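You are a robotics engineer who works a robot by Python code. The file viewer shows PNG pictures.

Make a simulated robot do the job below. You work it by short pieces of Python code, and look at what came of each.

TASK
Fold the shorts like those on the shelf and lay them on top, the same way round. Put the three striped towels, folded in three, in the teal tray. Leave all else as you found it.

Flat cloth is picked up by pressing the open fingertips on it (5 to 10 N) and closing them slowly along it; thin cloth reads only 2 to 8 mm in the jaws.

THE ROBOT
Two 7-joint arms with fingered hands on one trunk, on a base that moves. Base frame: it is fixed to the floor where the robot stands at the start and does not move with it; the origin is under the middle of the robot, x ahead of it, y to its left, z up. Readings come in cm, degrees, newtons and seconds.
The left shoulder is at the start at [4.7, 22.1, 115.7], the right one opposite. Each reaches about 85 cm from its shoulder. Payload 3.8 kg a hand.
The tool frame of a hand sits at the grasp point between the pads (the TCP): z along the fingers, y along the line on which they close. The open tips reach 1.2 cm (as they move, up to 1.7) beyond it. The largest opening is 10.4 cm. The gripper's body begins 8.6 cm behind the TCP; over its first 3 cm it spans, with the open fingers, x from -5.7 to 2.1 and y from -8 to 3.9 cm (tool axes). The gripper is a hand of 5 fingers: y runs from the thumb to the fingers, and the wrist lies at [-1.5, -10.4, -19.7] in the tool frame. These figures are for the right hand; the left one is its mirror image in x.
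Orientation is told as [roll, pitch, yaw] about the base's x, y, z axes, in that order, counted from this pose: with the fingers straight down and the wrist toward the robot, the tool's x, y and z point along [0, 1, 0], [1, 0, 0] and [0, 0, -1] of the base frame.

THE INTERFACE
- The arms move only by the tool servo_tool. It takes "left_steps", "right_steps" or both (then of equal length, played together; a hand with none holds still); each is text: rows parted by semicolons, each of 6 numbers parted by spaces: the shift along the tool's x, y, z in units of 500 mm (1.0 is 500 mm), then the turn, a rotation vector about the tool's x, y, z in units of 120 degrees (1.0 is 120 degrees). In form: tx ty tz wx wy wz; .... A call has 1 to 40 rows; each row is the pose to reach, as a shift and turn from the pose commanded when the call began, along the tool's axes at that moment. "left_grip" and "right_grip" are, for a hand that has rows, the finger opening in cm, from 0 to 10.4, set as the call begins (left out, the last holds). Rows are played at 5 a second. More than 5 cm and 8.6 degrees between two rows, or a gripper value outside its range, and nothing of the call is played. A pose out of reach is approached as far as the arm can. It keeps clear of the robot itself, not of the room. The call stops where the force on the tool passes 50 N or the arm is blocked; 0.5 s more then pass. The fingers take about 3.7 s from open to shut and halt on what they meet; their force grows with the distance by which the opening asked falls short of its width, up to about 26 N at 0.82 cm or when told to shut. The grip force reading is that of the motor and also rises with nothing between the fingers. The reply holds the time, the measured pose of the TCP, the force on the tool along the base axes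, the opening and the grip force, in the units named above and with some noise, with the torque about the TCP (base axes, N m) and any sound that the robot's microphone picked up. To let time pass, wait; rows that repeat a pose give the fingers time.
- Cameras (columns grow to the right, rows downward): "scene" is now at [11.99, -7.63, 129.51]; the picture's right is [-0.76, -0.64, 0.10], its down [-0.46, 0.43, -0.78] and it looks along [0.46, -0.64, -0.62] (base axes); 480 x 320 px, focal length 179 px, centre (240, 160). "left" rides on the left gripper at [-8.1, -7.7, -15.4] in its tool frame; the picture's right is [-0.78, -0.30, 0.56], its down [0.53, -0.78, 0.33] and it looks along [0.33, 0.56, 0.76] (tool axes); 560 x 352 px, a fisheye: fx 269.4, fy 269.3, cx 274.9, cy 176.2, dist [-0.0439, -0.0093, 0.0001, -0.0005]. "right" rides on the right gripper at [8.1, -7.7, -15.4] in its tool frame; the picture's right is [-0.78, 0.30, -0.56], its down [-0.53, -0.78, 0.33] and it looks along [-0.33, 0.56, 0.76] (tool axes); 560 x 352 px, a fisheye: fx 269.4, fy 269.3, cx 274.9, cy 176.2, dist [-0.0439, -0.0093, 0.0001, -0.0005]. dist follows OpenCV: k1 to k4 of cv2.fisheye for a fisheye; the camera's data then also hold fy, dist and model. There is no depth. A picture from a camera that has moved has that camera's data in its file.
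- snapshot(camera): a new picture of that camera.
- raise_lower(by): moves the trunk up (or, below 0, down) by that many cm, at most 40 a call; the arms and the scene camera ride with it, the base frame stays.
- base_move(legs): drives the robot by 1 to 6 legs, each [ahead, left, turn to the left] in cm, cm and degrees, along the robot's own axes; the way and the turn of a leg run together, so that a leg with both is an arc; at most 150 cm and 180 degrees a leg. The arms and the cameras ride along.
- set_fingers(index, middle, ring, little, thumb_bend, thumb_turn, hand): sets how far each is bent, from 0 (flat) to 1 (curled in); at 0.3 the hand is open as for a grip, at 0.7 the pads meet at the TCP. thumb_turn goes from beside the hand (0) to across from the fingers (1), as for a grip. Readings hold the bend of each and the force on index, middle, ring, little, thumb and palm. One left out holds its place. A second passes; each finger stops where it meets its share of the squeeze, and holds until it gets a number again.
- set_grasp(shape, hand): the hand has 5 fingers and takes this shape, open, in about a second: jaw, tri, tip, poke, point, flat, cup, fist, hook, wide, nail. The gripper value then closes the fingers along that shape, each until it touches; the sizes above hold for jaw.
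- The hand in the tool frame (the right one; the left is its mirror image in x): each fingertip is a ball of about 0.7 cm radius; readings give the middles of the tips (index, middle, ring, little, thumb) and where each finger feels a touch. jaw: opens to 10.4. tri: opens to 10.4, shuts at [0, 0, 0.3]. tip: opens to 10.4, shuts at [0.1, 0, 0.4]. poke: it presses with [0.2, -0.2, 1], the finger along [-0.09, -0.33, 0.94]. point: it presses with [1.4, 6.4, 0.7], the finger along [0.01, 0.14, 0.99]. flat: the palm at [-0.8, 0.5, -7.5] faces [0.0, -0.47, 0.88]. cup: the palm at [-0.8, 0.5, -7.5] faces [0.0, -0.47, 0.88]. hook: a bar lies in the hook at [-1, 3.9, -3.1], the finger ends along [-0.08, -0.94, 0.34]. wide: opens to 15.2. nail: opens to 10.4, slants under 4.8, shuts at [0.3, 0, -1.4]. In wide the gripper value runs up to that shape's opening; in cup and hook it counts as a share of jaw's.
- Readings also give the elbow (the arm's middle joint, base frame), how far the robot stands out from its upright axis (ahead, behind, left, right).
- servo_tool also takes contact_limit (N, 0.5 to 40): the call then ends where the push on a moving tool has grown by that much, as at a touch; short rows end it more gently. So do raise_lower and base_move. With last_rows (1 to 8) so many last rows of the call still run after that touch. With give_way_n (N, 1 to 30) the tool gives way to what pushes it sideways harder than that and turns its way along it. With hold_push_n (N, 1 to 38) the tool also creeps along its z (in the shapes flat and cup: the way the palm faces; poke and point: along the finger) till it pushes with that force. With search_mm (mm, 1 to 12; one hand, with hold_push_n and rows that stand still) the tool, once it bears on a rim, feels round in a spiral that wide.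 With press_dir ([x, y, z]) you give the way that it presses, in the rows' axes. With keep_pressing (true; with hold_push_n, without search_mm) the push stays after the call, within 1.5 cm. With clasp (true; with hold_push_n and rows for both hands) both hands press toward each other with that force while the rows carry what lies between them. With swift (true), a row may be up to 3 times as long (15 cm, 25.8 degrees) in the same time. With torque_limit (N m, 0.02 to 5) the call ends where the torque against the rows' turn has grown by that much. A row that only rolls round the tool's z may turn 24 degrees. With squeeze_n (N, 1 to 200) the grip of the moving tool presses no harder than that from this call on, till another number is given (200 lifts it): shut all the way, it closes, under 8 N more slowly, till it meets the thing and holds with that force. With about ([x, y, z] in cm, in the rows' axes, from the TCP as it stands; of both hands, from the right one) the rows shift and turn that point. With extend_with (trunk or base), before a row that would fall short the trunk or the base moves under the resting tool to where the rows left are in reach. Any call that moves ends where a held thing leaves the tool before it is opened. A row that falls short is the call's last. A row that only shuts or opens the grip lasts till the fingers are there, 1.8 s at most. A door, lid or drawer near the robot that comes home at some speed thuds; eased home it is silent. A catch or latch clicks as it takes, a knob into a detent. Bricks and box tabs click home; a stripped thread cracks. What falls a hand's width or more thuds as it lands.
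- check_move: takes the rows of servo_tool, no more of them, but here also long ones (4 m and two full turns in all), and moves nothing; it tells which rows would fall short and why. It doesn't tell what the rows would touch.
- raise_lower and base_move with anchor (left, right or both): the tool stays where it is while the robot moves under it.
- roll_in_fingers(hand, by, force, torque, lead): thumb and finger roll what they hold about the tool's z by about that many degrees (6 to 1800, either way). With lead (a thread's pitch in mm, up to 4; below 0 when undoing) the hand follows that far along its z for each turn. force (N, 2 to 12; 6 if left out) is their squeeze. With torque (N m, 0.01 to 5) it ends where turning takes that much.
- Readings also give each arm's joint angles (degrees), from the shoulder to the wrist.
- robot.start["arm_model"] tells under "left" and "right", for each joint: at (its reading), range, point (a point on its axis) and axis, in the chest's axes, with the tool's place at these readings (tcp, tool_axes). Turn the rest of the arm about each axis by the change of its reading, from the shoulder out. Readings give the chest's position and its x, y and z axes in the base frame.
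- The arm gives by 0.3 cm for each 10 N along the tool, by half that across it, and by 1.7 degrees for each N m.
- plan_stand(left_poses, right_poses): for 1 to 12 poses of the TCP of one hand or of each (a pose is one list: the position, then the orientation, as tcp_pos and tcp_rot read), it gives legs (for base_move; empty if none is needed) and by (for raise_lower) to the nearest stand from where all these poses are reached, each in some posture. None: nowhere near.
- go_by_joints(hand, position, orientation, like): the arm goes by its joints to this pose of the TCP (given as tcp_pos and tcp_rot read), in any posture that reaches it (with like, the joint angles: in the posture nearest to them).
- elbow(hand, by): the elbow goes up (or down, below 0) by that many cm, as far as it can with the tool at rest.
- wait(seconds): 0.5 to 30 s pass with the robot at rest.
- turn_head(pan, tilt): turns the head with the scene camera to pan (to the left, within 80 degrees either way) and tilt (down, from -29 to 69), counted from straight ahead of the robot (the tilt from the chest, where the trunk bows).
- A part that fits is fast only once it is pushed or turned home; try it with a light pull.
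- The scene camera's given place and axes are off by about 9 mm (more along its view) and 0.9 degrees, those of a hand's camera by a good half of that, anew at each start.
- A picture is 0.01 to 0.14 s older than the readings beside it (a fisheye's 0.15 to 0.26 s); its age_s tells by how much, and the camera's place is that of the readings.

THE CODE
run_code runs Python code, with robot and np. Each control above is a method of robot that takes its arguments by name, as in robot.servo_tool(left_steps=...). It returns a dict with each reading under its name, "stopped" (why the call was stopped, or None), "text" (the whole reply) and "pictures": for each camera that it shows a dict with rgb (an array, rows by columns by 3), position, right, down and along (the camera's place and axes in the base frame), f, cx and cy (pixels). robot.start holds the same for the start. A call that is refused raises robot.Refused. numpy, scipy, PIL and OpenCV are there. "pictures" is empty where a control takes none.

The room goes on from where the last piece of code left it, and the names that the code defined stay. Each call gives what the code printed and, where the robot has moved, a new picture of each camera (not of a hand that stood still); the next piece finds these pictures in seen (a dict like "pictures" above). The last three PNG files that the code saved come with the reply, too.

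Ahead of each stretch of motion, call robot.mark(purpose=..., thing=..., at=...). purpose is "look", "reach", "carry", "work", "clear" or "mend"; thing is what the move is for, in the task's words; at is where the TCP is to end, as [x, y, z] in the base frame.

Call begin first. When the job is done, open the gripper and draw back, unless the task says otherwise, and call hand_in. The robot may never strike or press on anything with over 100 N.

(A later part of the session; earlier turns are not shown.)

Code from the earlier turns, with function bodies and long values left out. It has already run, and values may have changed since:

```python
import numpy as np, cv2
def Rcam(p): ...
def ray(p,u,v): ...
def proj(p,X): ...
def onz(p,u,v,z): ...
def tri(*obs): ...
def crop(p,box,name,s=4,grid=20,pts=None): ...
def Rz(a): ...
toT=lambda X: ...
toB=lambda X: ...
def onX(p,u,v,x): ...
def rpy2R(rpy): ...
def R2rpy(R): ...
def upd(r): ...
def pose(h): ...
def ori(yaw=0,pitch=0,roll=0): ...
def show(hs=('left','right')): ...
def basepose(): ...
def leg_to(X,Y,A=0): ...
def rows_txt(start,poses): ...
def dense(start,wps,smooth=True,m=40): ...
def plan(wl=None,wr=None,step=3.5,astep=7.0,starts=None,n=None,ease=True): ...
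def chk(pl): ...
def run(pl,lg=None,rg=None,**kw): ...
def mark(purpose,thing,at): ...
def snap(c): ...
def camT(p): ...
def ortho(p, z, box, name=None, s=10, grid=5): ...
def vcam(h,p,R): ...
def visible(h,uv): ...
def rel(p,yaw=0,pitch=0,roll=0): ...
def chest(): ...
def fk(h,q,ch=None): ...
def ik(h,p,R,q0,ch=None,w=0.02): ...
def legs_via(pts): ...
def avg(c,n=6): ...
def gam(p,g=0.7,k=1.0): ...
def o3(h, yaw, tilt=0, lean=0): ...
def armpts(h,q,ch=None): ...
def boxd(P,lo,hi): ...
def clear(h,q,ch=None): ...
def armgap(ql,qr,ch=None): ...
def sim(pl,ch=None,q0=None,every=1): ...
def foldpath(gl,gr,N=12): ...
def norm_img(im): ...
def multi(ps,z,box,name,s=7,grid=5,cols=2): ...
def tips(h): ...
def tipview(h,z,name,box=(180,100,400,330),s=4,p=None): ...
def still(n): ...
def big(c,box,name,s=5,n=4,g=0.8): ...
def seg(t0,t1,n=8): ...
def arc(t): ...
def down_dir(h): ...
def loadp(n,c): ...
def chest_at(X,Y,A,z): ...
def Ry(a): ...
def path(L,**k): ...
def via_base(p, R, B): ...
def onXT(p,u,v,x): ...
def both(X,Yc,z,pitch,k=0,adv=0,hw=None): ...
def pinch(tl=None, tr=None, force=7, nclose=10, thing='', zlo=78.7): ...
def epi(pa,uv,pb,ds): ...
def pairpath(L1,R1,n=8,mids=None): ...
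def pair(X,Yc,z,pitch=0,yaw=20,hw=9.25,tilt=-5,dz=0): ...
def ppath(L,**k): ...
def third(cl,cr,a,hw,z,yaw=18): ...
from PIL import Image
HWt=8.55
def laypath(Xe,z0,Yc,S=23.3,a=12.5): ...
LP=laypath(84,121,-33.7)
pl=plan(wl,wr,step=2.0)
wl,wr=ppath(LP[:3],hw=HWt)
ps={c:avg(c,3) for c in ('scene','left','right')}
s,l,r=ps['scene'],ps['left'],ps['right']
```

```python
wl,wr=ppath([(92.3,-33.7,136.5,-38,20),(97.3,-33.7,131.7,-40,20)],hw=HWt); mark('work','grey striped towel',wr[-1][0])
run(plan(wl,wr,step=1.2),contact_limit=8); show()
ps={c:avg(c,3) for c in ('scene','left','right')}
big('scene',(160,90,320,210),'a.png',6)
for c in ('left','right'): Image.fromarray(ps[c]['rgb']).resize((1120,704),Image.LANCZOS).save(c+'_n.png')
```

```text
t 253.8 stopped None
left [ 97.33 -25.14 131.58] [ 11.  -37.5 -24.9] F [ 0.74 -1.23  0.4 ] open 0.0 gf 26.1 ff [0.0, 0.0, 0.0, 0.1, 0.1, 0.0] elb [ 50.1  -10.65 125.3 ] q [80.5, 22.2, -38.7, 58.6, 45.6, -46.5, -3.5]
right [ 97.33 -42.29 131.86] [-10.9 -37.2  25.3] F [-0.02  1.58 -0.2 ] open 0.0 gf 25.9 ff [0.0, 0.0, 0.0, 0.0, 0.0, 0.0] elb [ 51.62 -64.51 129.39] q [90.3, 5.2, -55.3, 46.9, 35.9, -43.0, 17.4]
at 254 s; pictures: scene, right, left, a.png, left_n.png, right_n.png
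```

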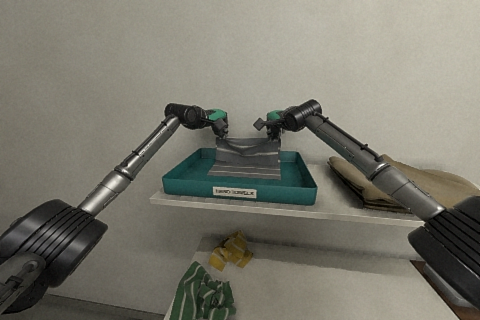

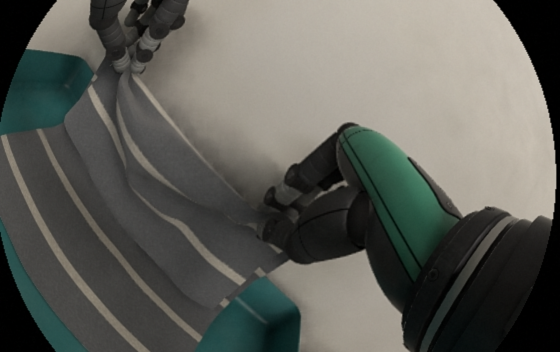

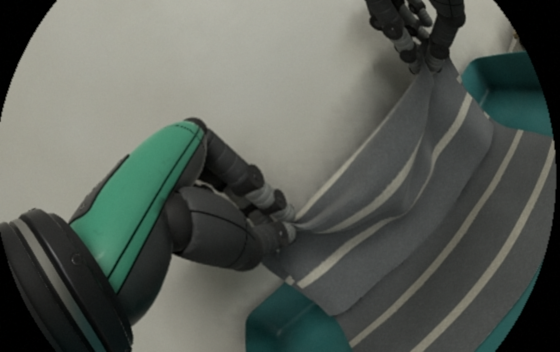

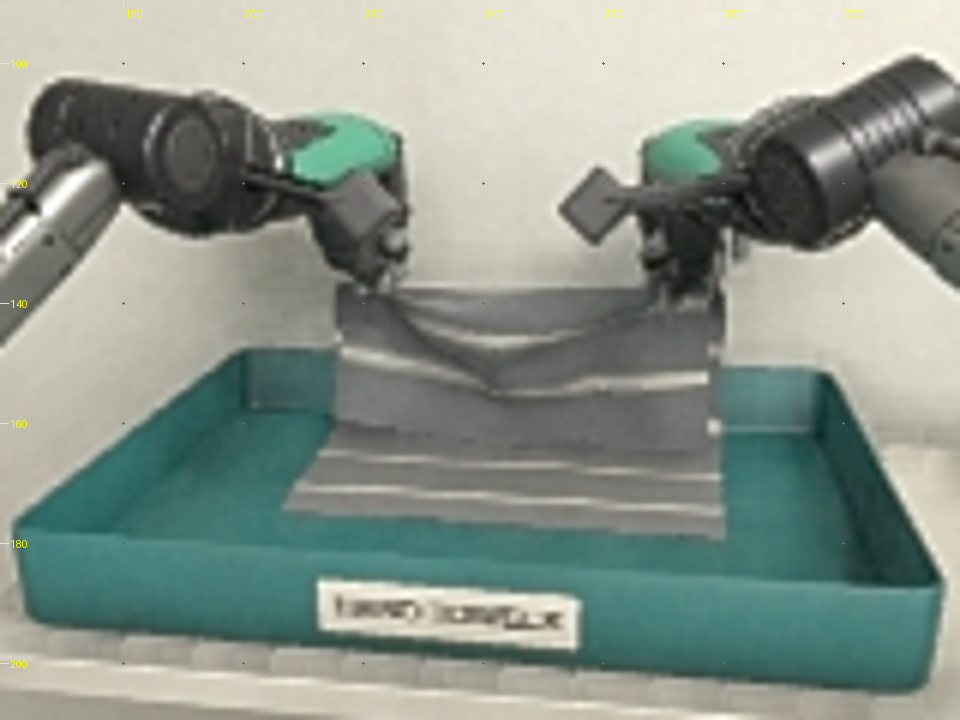

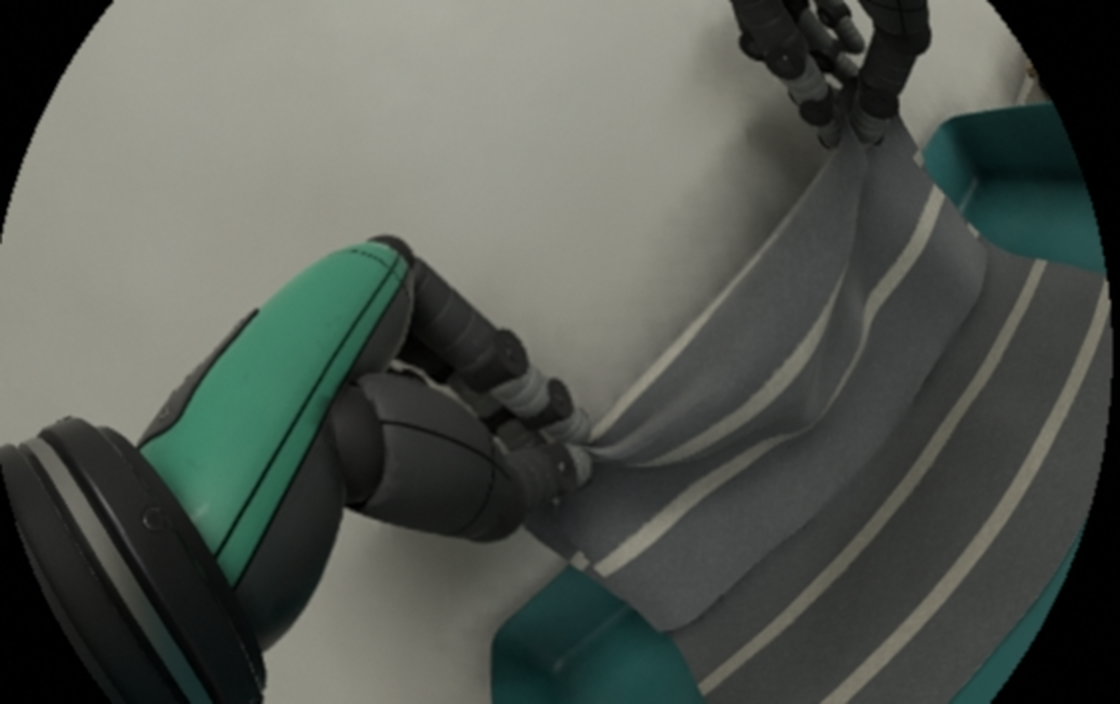

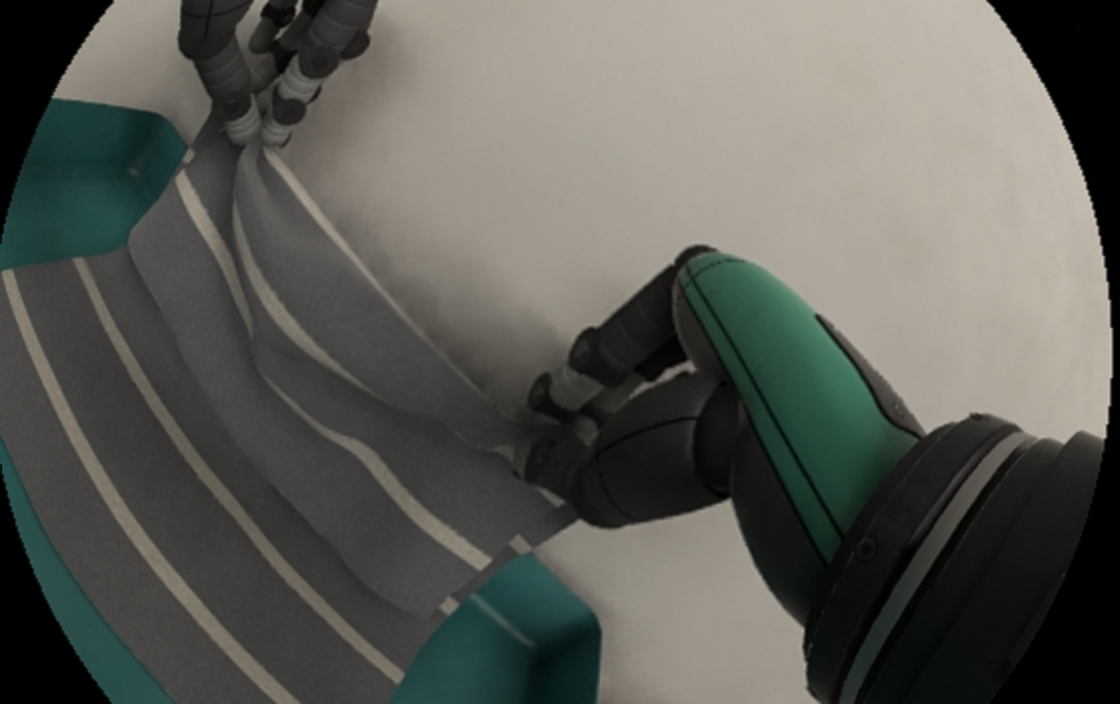

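```python
wl,wr=ppath([(95.7,-33.7,131.3,-39,20),(93.6,-33.7,129.9,-37,20),(90.8,-33.7,127.5,-34,20),(88.3,-33.7,125.3,-31,20),(86.8,-33.7,123.9,-28,20)],hw=HWt); mark('work','grey striped towel',wr[-1][0])
run(plan(wl,wr,step=1.2)); show()
ps={c:avg(c,3) for c in ('scene','left','right')}
big('scene',(160,100,320,220),'a.png',6)
for c in ('left','right'): Image.fromarray(ps[c]['rgb']).resize((1120,704),Image.LANCZOS).save(c+'_n.png')
```

```text
t 257.1 stopped None
left [ 86.86 -25.05 123.83] [  5.4 -26.2 -22.7] F [ 0.55 -1.29  0.4 ] open 0.0 gf 26.2 ff [0.0, 0.0, 0.0, 0.0, 0.1, 0.0] elb [ 45.62  -4.09 120.  ] q [66.5, 36.5, -38.2, 89.2, 47.0, -62.3, 11.6]
right [ 86.85 -42.26 124.01] [ -5.6 -26.1  22.4] F [0.05 1.39 0.3 ] open 0.0 gf 26.4 ff [0.0, 0.1, 0.0, 0.0, 0.1, 0.0] elb [ 50.33 -71.5  123.77] q [79.1, 19.3, -57.2, 81.7, 35.3, -63.5, 32.0]
at 260 s; pictures: scene, right, left, a.png, left_n.png, right_n.png
```

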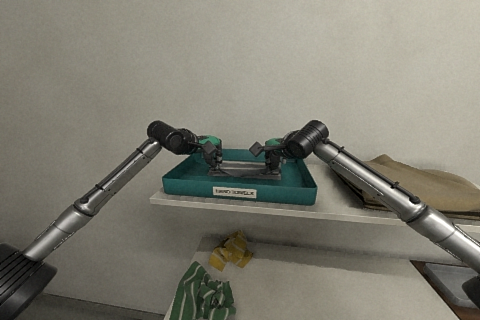

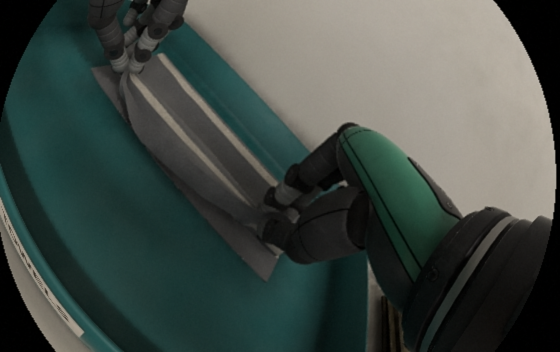

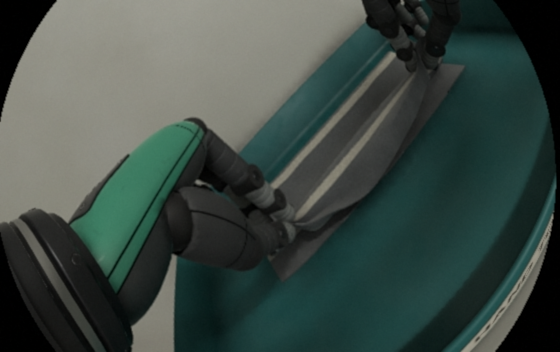

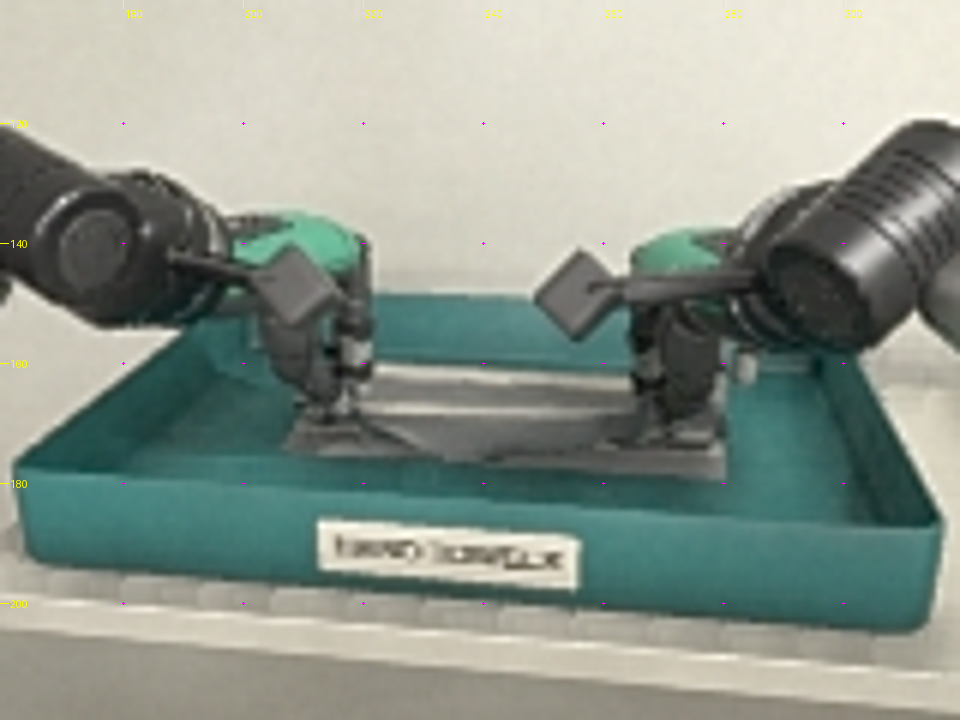

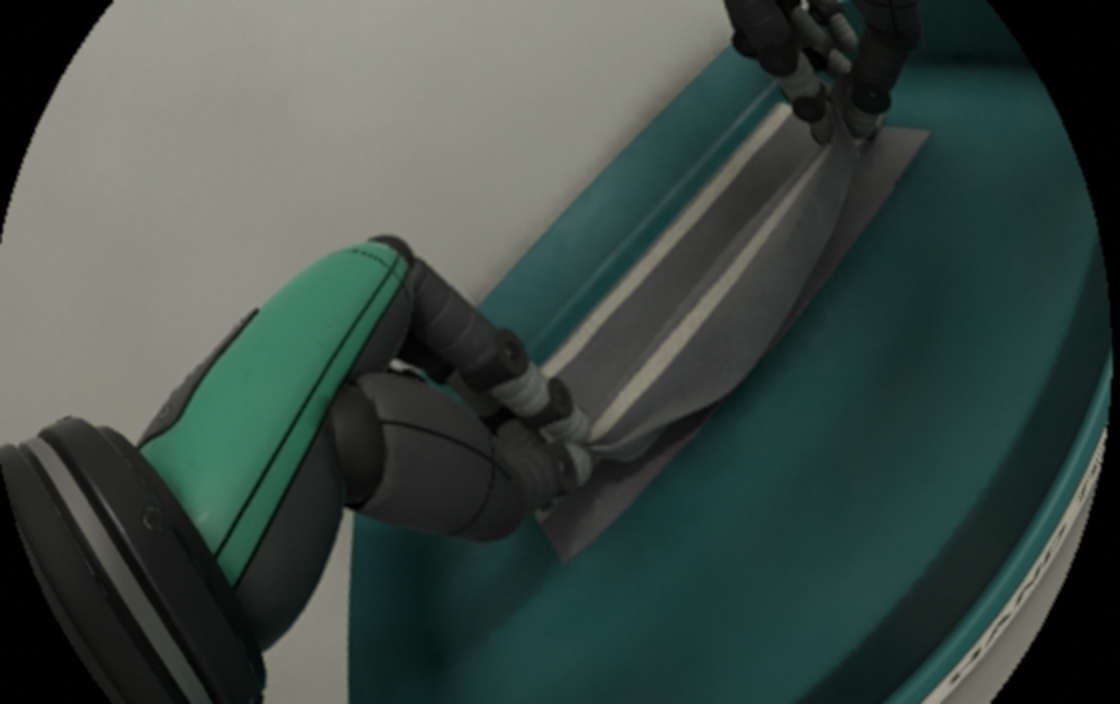

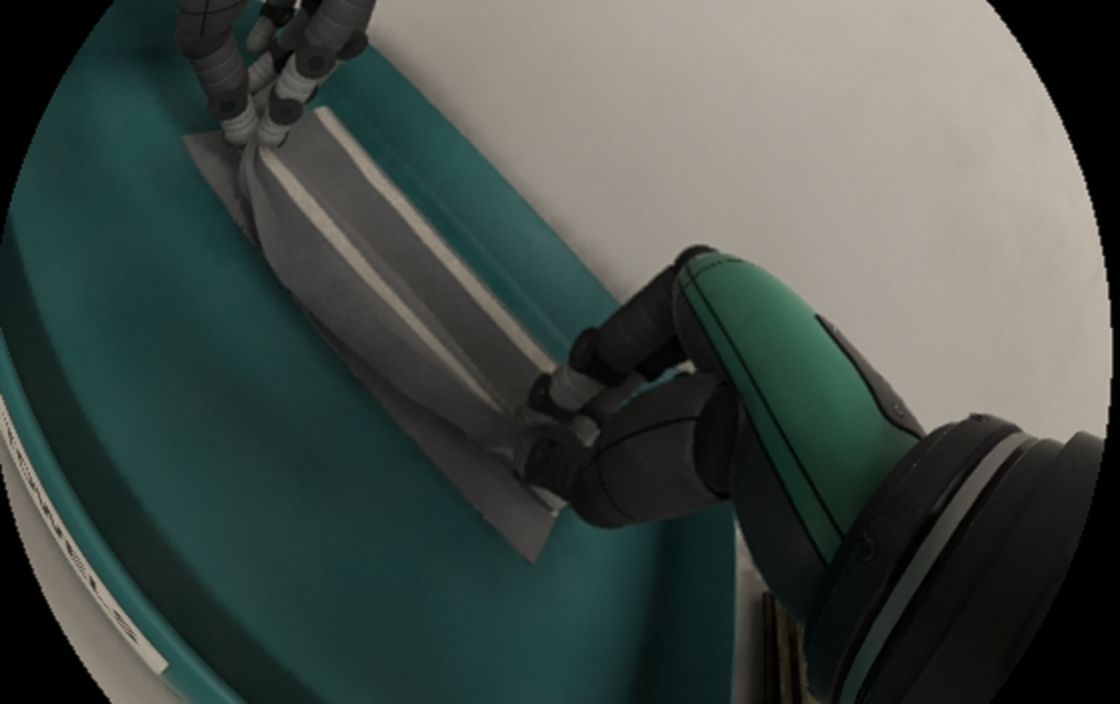

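```python
s,l,r=ps['scene'],ps['left'],ps['right']
print('end L',tri((s,207,174.5),(l,283.5,281.5),(r,91.5,68)),'end R',tri((s,280.5,179.5),(l,464.5,66),(r,267,281)))
for z in (121.5,122.3,123): print(z,'far L',onz(r,163,53,z),'far R',onz(l,392,51,z),'scene mid',onz(s,245,161.3,z),'near mid',onz(l,368,195,z),onz(r,150,150,z))
multi([ps['left'],ps['right']],122,(78,104,-52,-16),'m.png',18,2)
```

```text
end L (array([ 85.13, -22.27, 121.02]), [0.23, 0.27, 0.41]) end R (array([ 85.31, -45.9 , 120.56]), [0.46, 0.45, 0.85])
121.5 far L [ 98.29 -19.43 121.5 ] far R [ 96.29 -47.72 121.5 ] scene mid [ 97.55 -33.58 121.5 ] near mid [ 84.12 -31.01 121.5 ] [ 85.18 -32.24 121.5 ]
122.3 far L [ 96.5  -20.67 122.3 ] far R [ 94.56 -46.44 122.3 ] scene mid [ 95.38 -33.81 122.3 ] near mid [ 83.22 -30.86 122.3 ] [ 84.24 -32.65 122.3 ]
123 far L [ 94.94 -21.76 123.  ] far R [ 93.06 -45.32 123.  ] scene mid [ 93.49 -34.02 123.  ] near mid [ 82.43 -30.73 123.  ] [ 83.43 -33.   123.  ]
at 260 s; pictures: _t.png, m.png
```

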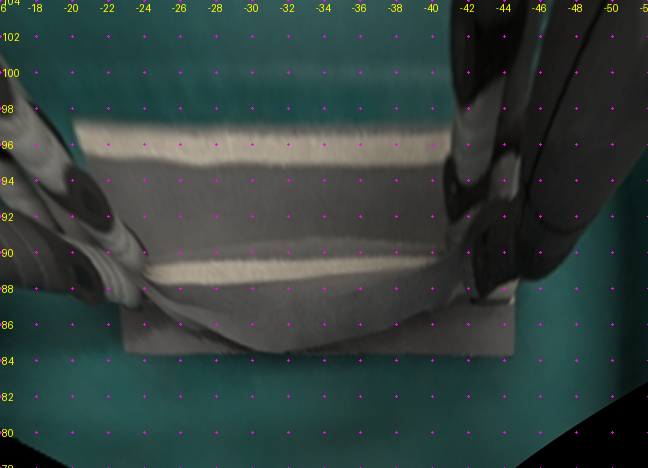

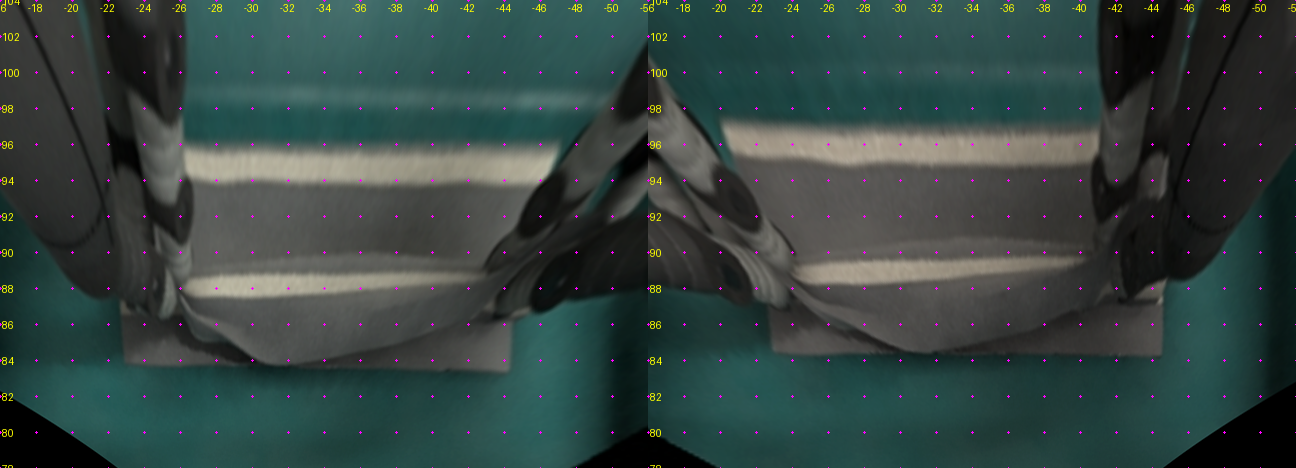

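```python
wl,wr=ppath([(85.3,-33.7,123.6,-28,20)],hw=HWt); mark('work','grey striped towel',wr[-1][0])
run(plan(wl,wr,step=0.6)); show()
ps={c:avg(c,3) for c in ('scene','left','right')}
big('scene',(160,100,320,220),'a.png',6)
for c in ('left','right'): Image.fromarray(gam(ps[c]['rgb']) if False else np.clip(ps[c]['rgb']*1.5,0,255).astype(np.uint8)).resize((1120,704),Image.LANCZOS).save(c+'_n.png')
```

```text
t 261.4 stopped None
left [ 85.24 -25.16 123.36] [  5.4 -26.1 -22.7] F [ 0.29 -0.53  0.1 ] open 0.0 gf 25.8 ff [0.0, 0.0, 0.0, 0.0, 0.0, 0.0] elb [ 44.78  -3.2  119.39] q [64.2, 38.6, -37.6, 94.0, 46.5, -63.3, 13.9]
right [ 85.27 -42.26 123.82] [ -5.  -26.3  22.6] F [0.12 0.89 0.  ] open 0.0 gf 26.4 ff [0.0, 0.0, 0.1, 0.1, 0.0, 0.0] elb [ 49.9  -72.5  123.21] q [77.7, 21.2, -56.7, 86.3, 35.0, -65.0, 33.6]
at 262 s; pictures: scene, right, left, a.png, left_n.png, right_n.png
```

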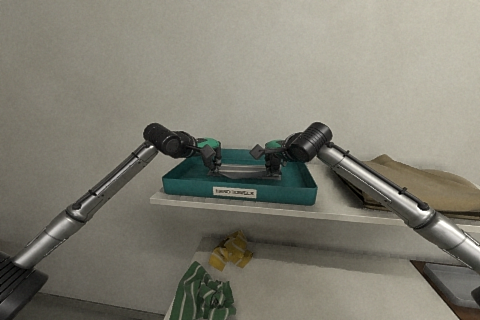

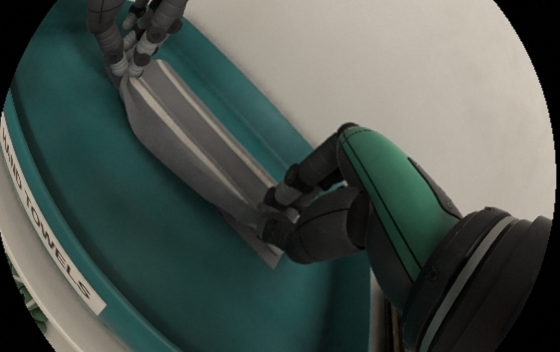

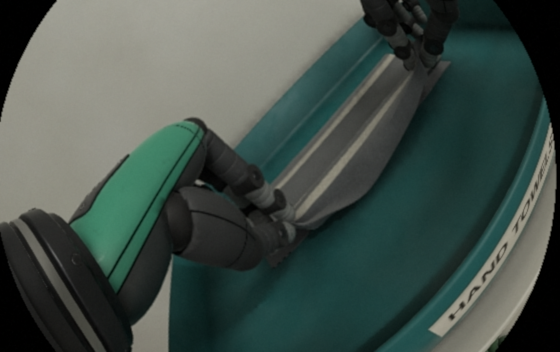

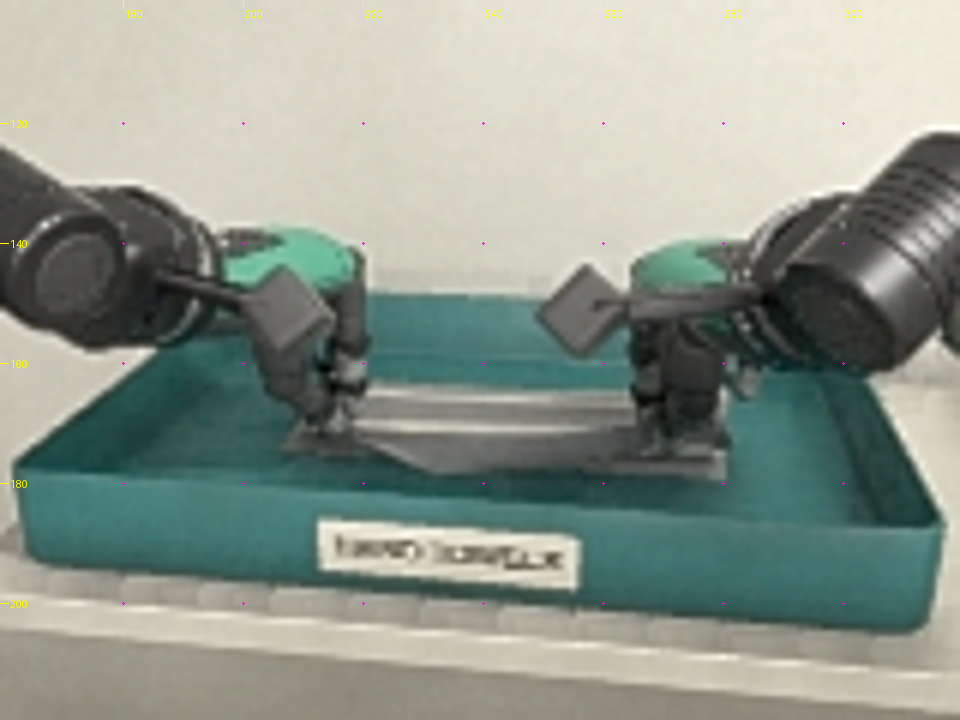

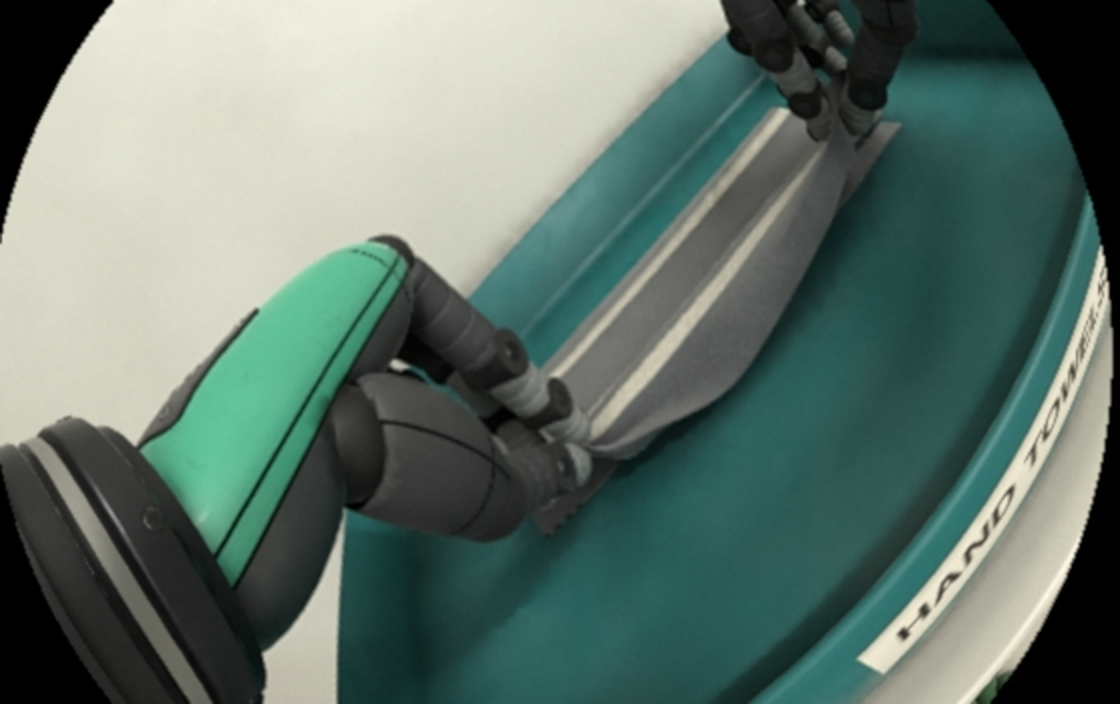

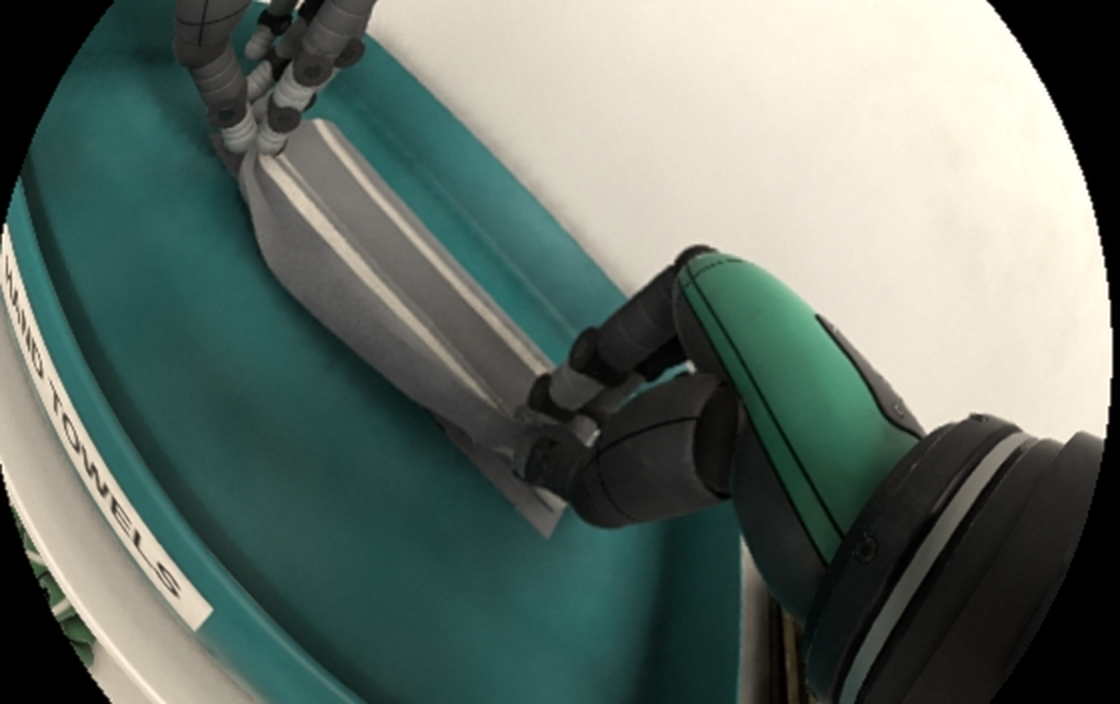

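```python
s,l,r=ps['scene'],ps['left'],ps['right']
print(s['position'],l['position'],r['position'])
for z in (121,121.5,122,122.5,123): print(z,'far L',onz(r,162,59.5,z),'far R',onz(l,389,53.5,z),'scene mid',onz(s,245,163.7,z),'stripe4',onz(s,245,165.3,z),'stripe5',onz(s,245,170.7,z))
q=[dict(p,rgb=np.clip(p['rgb']*1.6,0,255).astype(np.uint8)) for p in (l,r,s)]
multi(q,122,(78,104,-52,-16),'m.png',14,3)
big('left',(340,20,480,130),'bl.png',7); big('right',(80,20,220,130),'br.png',7)
```

```text
[ 32.33 -40.62 145.54] [ 69.27 -28.95 132.98] [ 69.29 -38.72 133.59]
121 far L [ 96.03 -20.16 121.  ] far R [ 95.19 -47.5  121.  ] scene mid [ 96.24 -33.71 121.  ] stripe4 [ 94.57 -33.9  121.  ] stripe5 [ 89.45 -34.46 121.  ]
121.5 far L [ 94.97 -20.89 121.5 ] far R [ 94.1  -46.72 121.5 ] scene mid [ 94.94 -33.85 121.5 ] stripe4 [ 93.3  -34.03 121.5 ] stripe5 [ 88.29 -34.59 121.5 ]
122 far L [ 93.9  -21.63 122.  ] far R [ 93.02 -45.95 122.  ] scene mid [ 93.64 -33.99 122.  ] stripe4 [ 92.04 -34.17 122.  ] stripe5 [ 87.12 -34.71 122.  ]
122.5 far L [ 92.84 -22.37 122.5 ] far R [ 91.94 -45.17 122.5 ] scene mid [ 92.34 -34.13 122.5 ] stripe4 [ 90.77 -34.31 122.5 ] stripe5 [ 85.96 -34.84 122.5 ]
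123 far L [ 91.78 -23.11 123.  ] far R [ 90.86 -44.4  123.  ] scene mid [ 91.04 -34.28 123.  ] stripe4 [ 89.5  -34.44 123.  ] stripe5 [ 84.8  -34.96 123.  ]
at 262 s; pictures: m.png, bl.png, br.png
```

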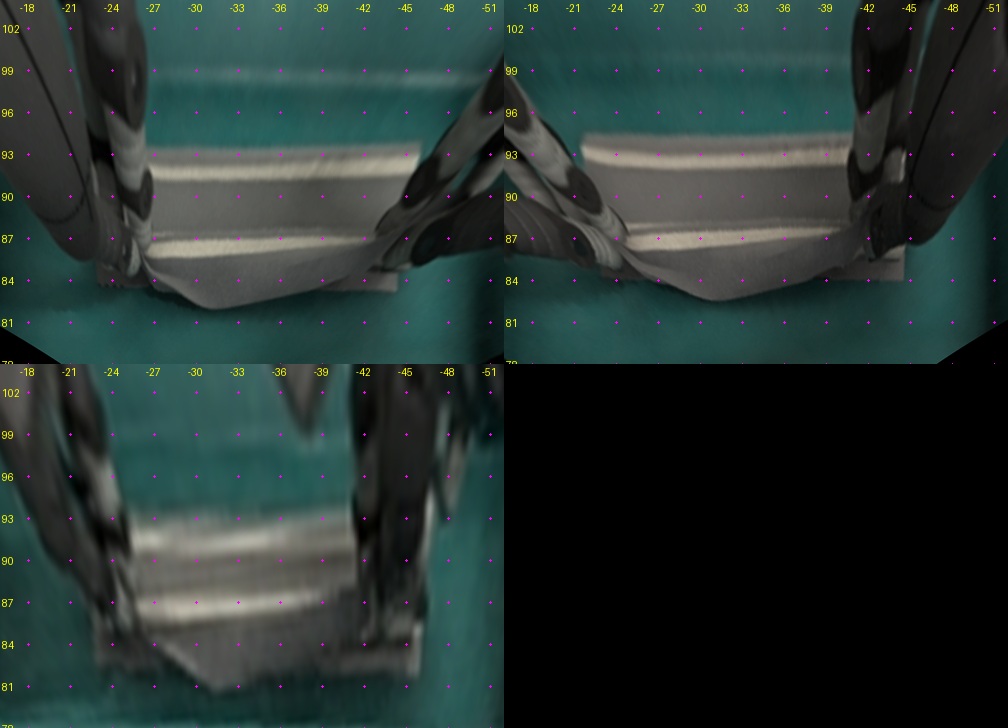

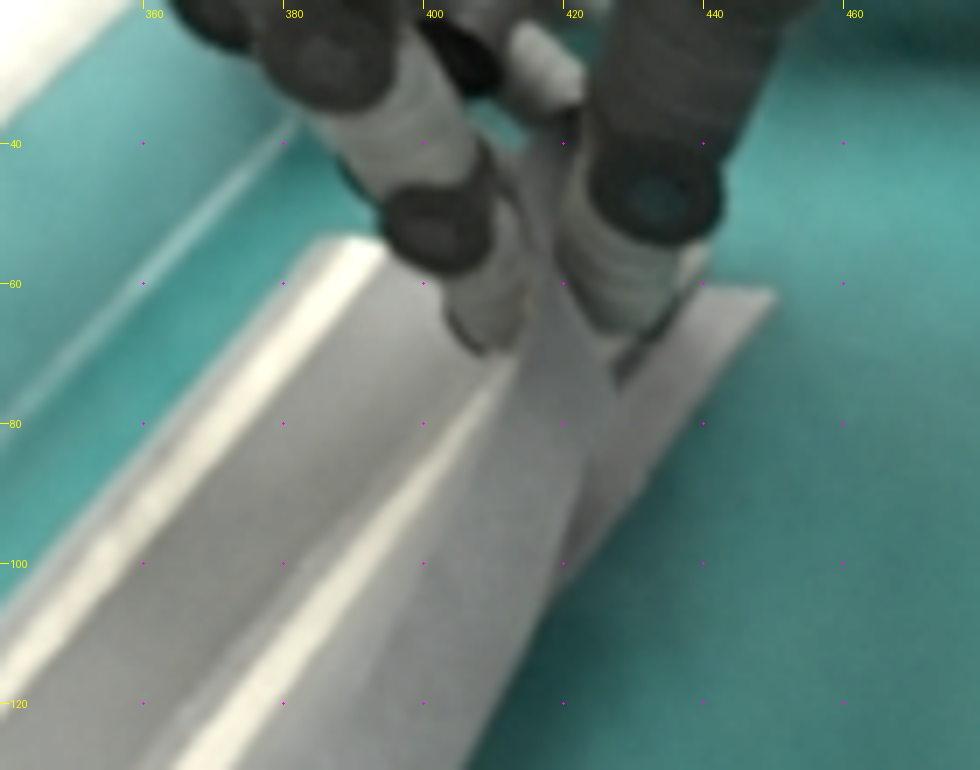

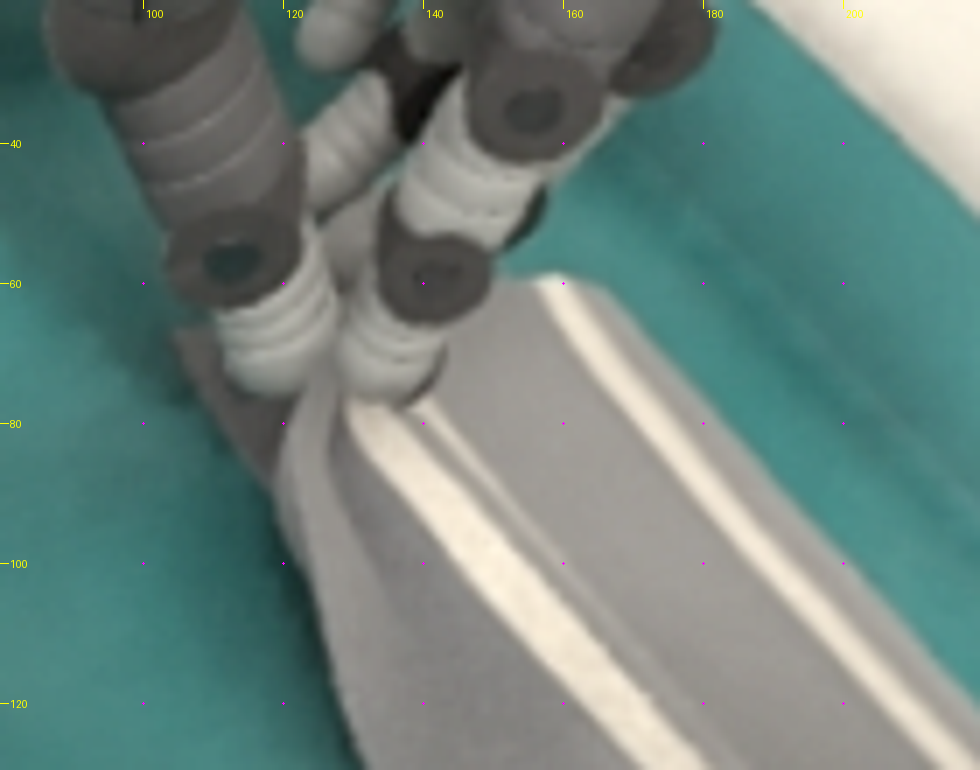

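```python
wl,wr=ppath([(87,-33.7,126.3,-31,20),(90.8,-33.7,129.6,-35,20),(94.5,-33.7,131.8,-38,20),(97.5,-33.7,132.0,-40,20)],hw=HWt); mark('mend','grey striped towel',wr[-1][0])
run(plan(wl,wr,step=1.4)); show()
def trayview(n=3):
    ps={c:avg(c,n) for c in ('scene','left','right')}
    crop(dict(ps['scene'],rgb=np.clip(ps['scene']['rgb']*1.35,0,255).astype(np.uint8)),(180,110,310,200),'a.png',8,10)
    for c in ('left','right'): Image.fromarray(np.clip(ps[c]['rgb']*1.4,0,255).astype(np.uint8)).resize((1120,704),Image.LANCZOS).save(c+'_n.png')
    return ps
ps=trayview()
```

```text
t 264.8 stopped None
left [ 97.48 -25.09 131.9 ] [ 11.1 -36.9 -25. ] F [ 0.07 -1.14  0.4 ] open 0.0 gf 25.8 ff [0.0, 0.0, 0.0, 0.0, 0.1, 0.0] elb [ 50.2  -10.95 125.8 ] q [81.6, 21.6, -38.8, 57.1, 46.0, -47.0, -4.4]
right [ 97.49 -42.21 132.07] [-10.9 -37.2  25.4] F [-0.11  1.23 -0.2 ] open 0.0 gf 26.0 ff [0.0, 0.0, 0.0, 0.1, 0.1, 0.0] elb [ 51.63 -64.19 129.71] q [91.0, 4.6, -55.5, 45.4, 36.8, -42.5, 16.7]
at 265 s; pictures: scene, right, left, a.png, left_n.png, right_n.png
```

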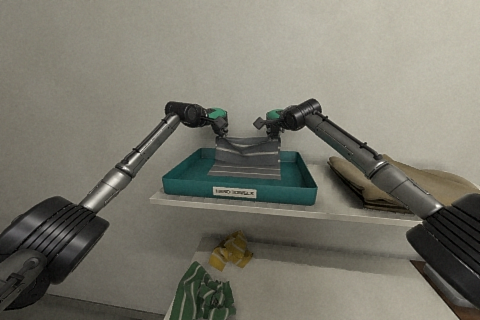

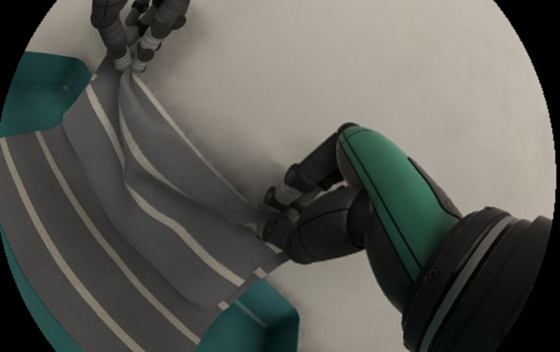

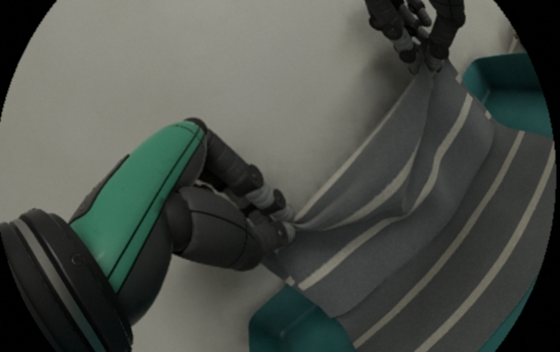

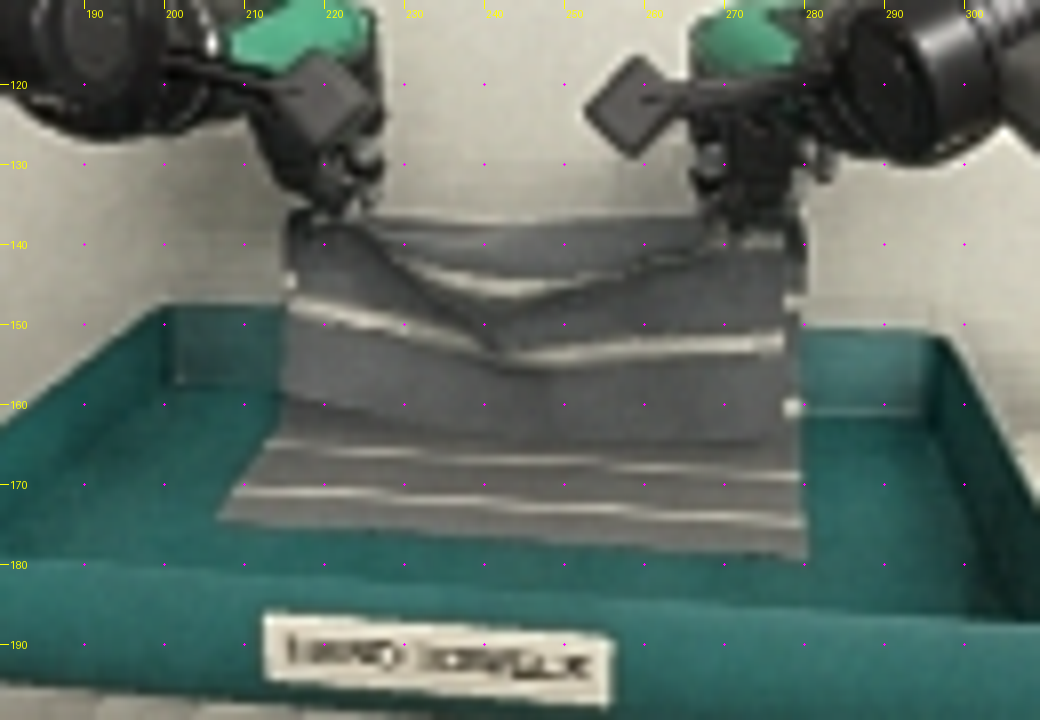

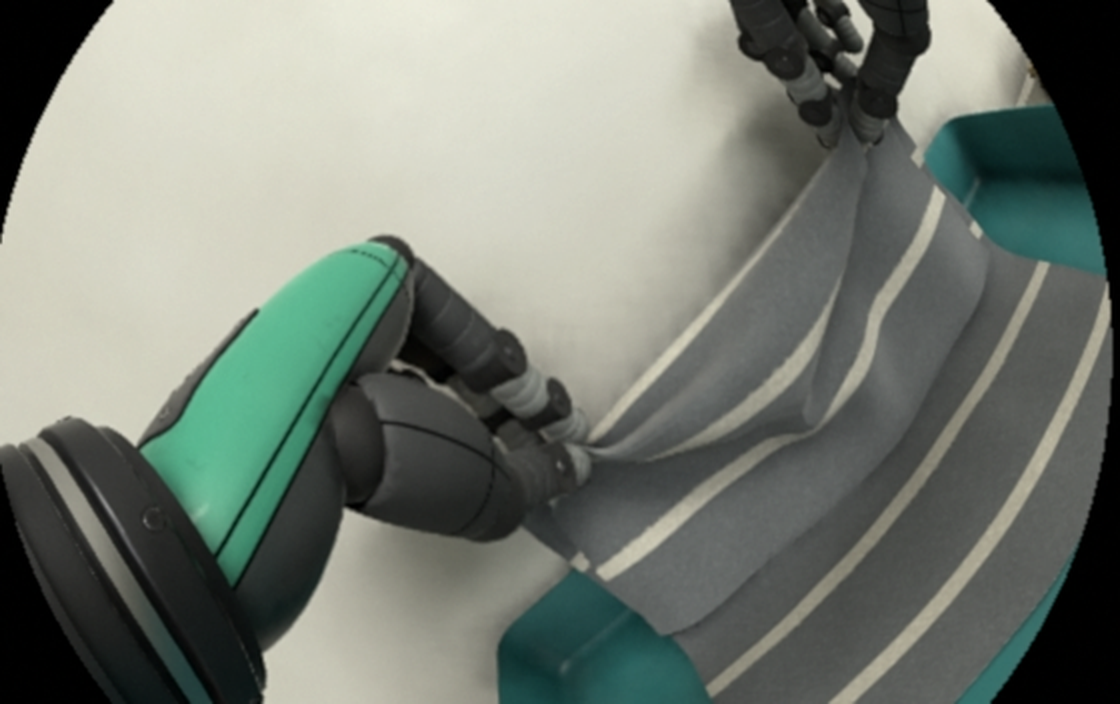

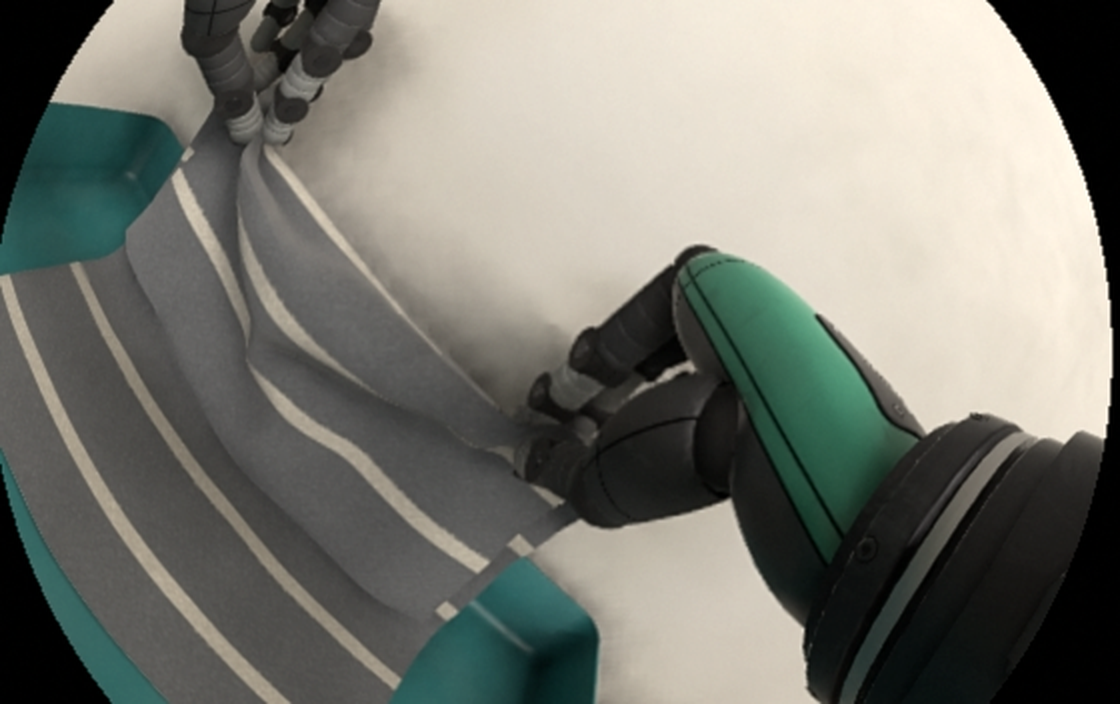

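```python
wl,wr=ppath([(96.0,-33.7,131.4,-39,20),(95.4,-33.7,129.8,-38,20),(94.9,-33.7,127.8,-37,20)],hw=HWt); mark('work','grey striped towel',wr[-1][0])
run(plan(wl,wr,step=1.0)); show()
ps=trayview()
```

```text
t 267.6 stopped None
left [ 94.88 -25.14 127.65] [  9.3 -34.9 -24.7] F [ 0.65 -1.57  0.6 ] open 0.0 gf 26.2 ff [0.0, 0.1, 0.0, 0.0, 0.0, 0.1] elb [ 48.85  -8.57 122.3 ] q [73.9, 26.5, -38.1, 68.7, 44.9, -49.5, 0.6]
right [ 94.88 -42.29 128.05] [ -9.7 -34.4  24.4] F [0.24 1.46 0.3 ] open 0.0 gf 26.9 ff [0.1, 0.1, 0.1, 0.0, 0.0, 0.1] elb [ 51.43 -67.32 126.91] q [85.9, 10.9, -58.4, 59.2, 34.2, -47.7, 24.5]
at 268 s; pictures: scene, right, left, a.png, left_n.png, right_n.png
```

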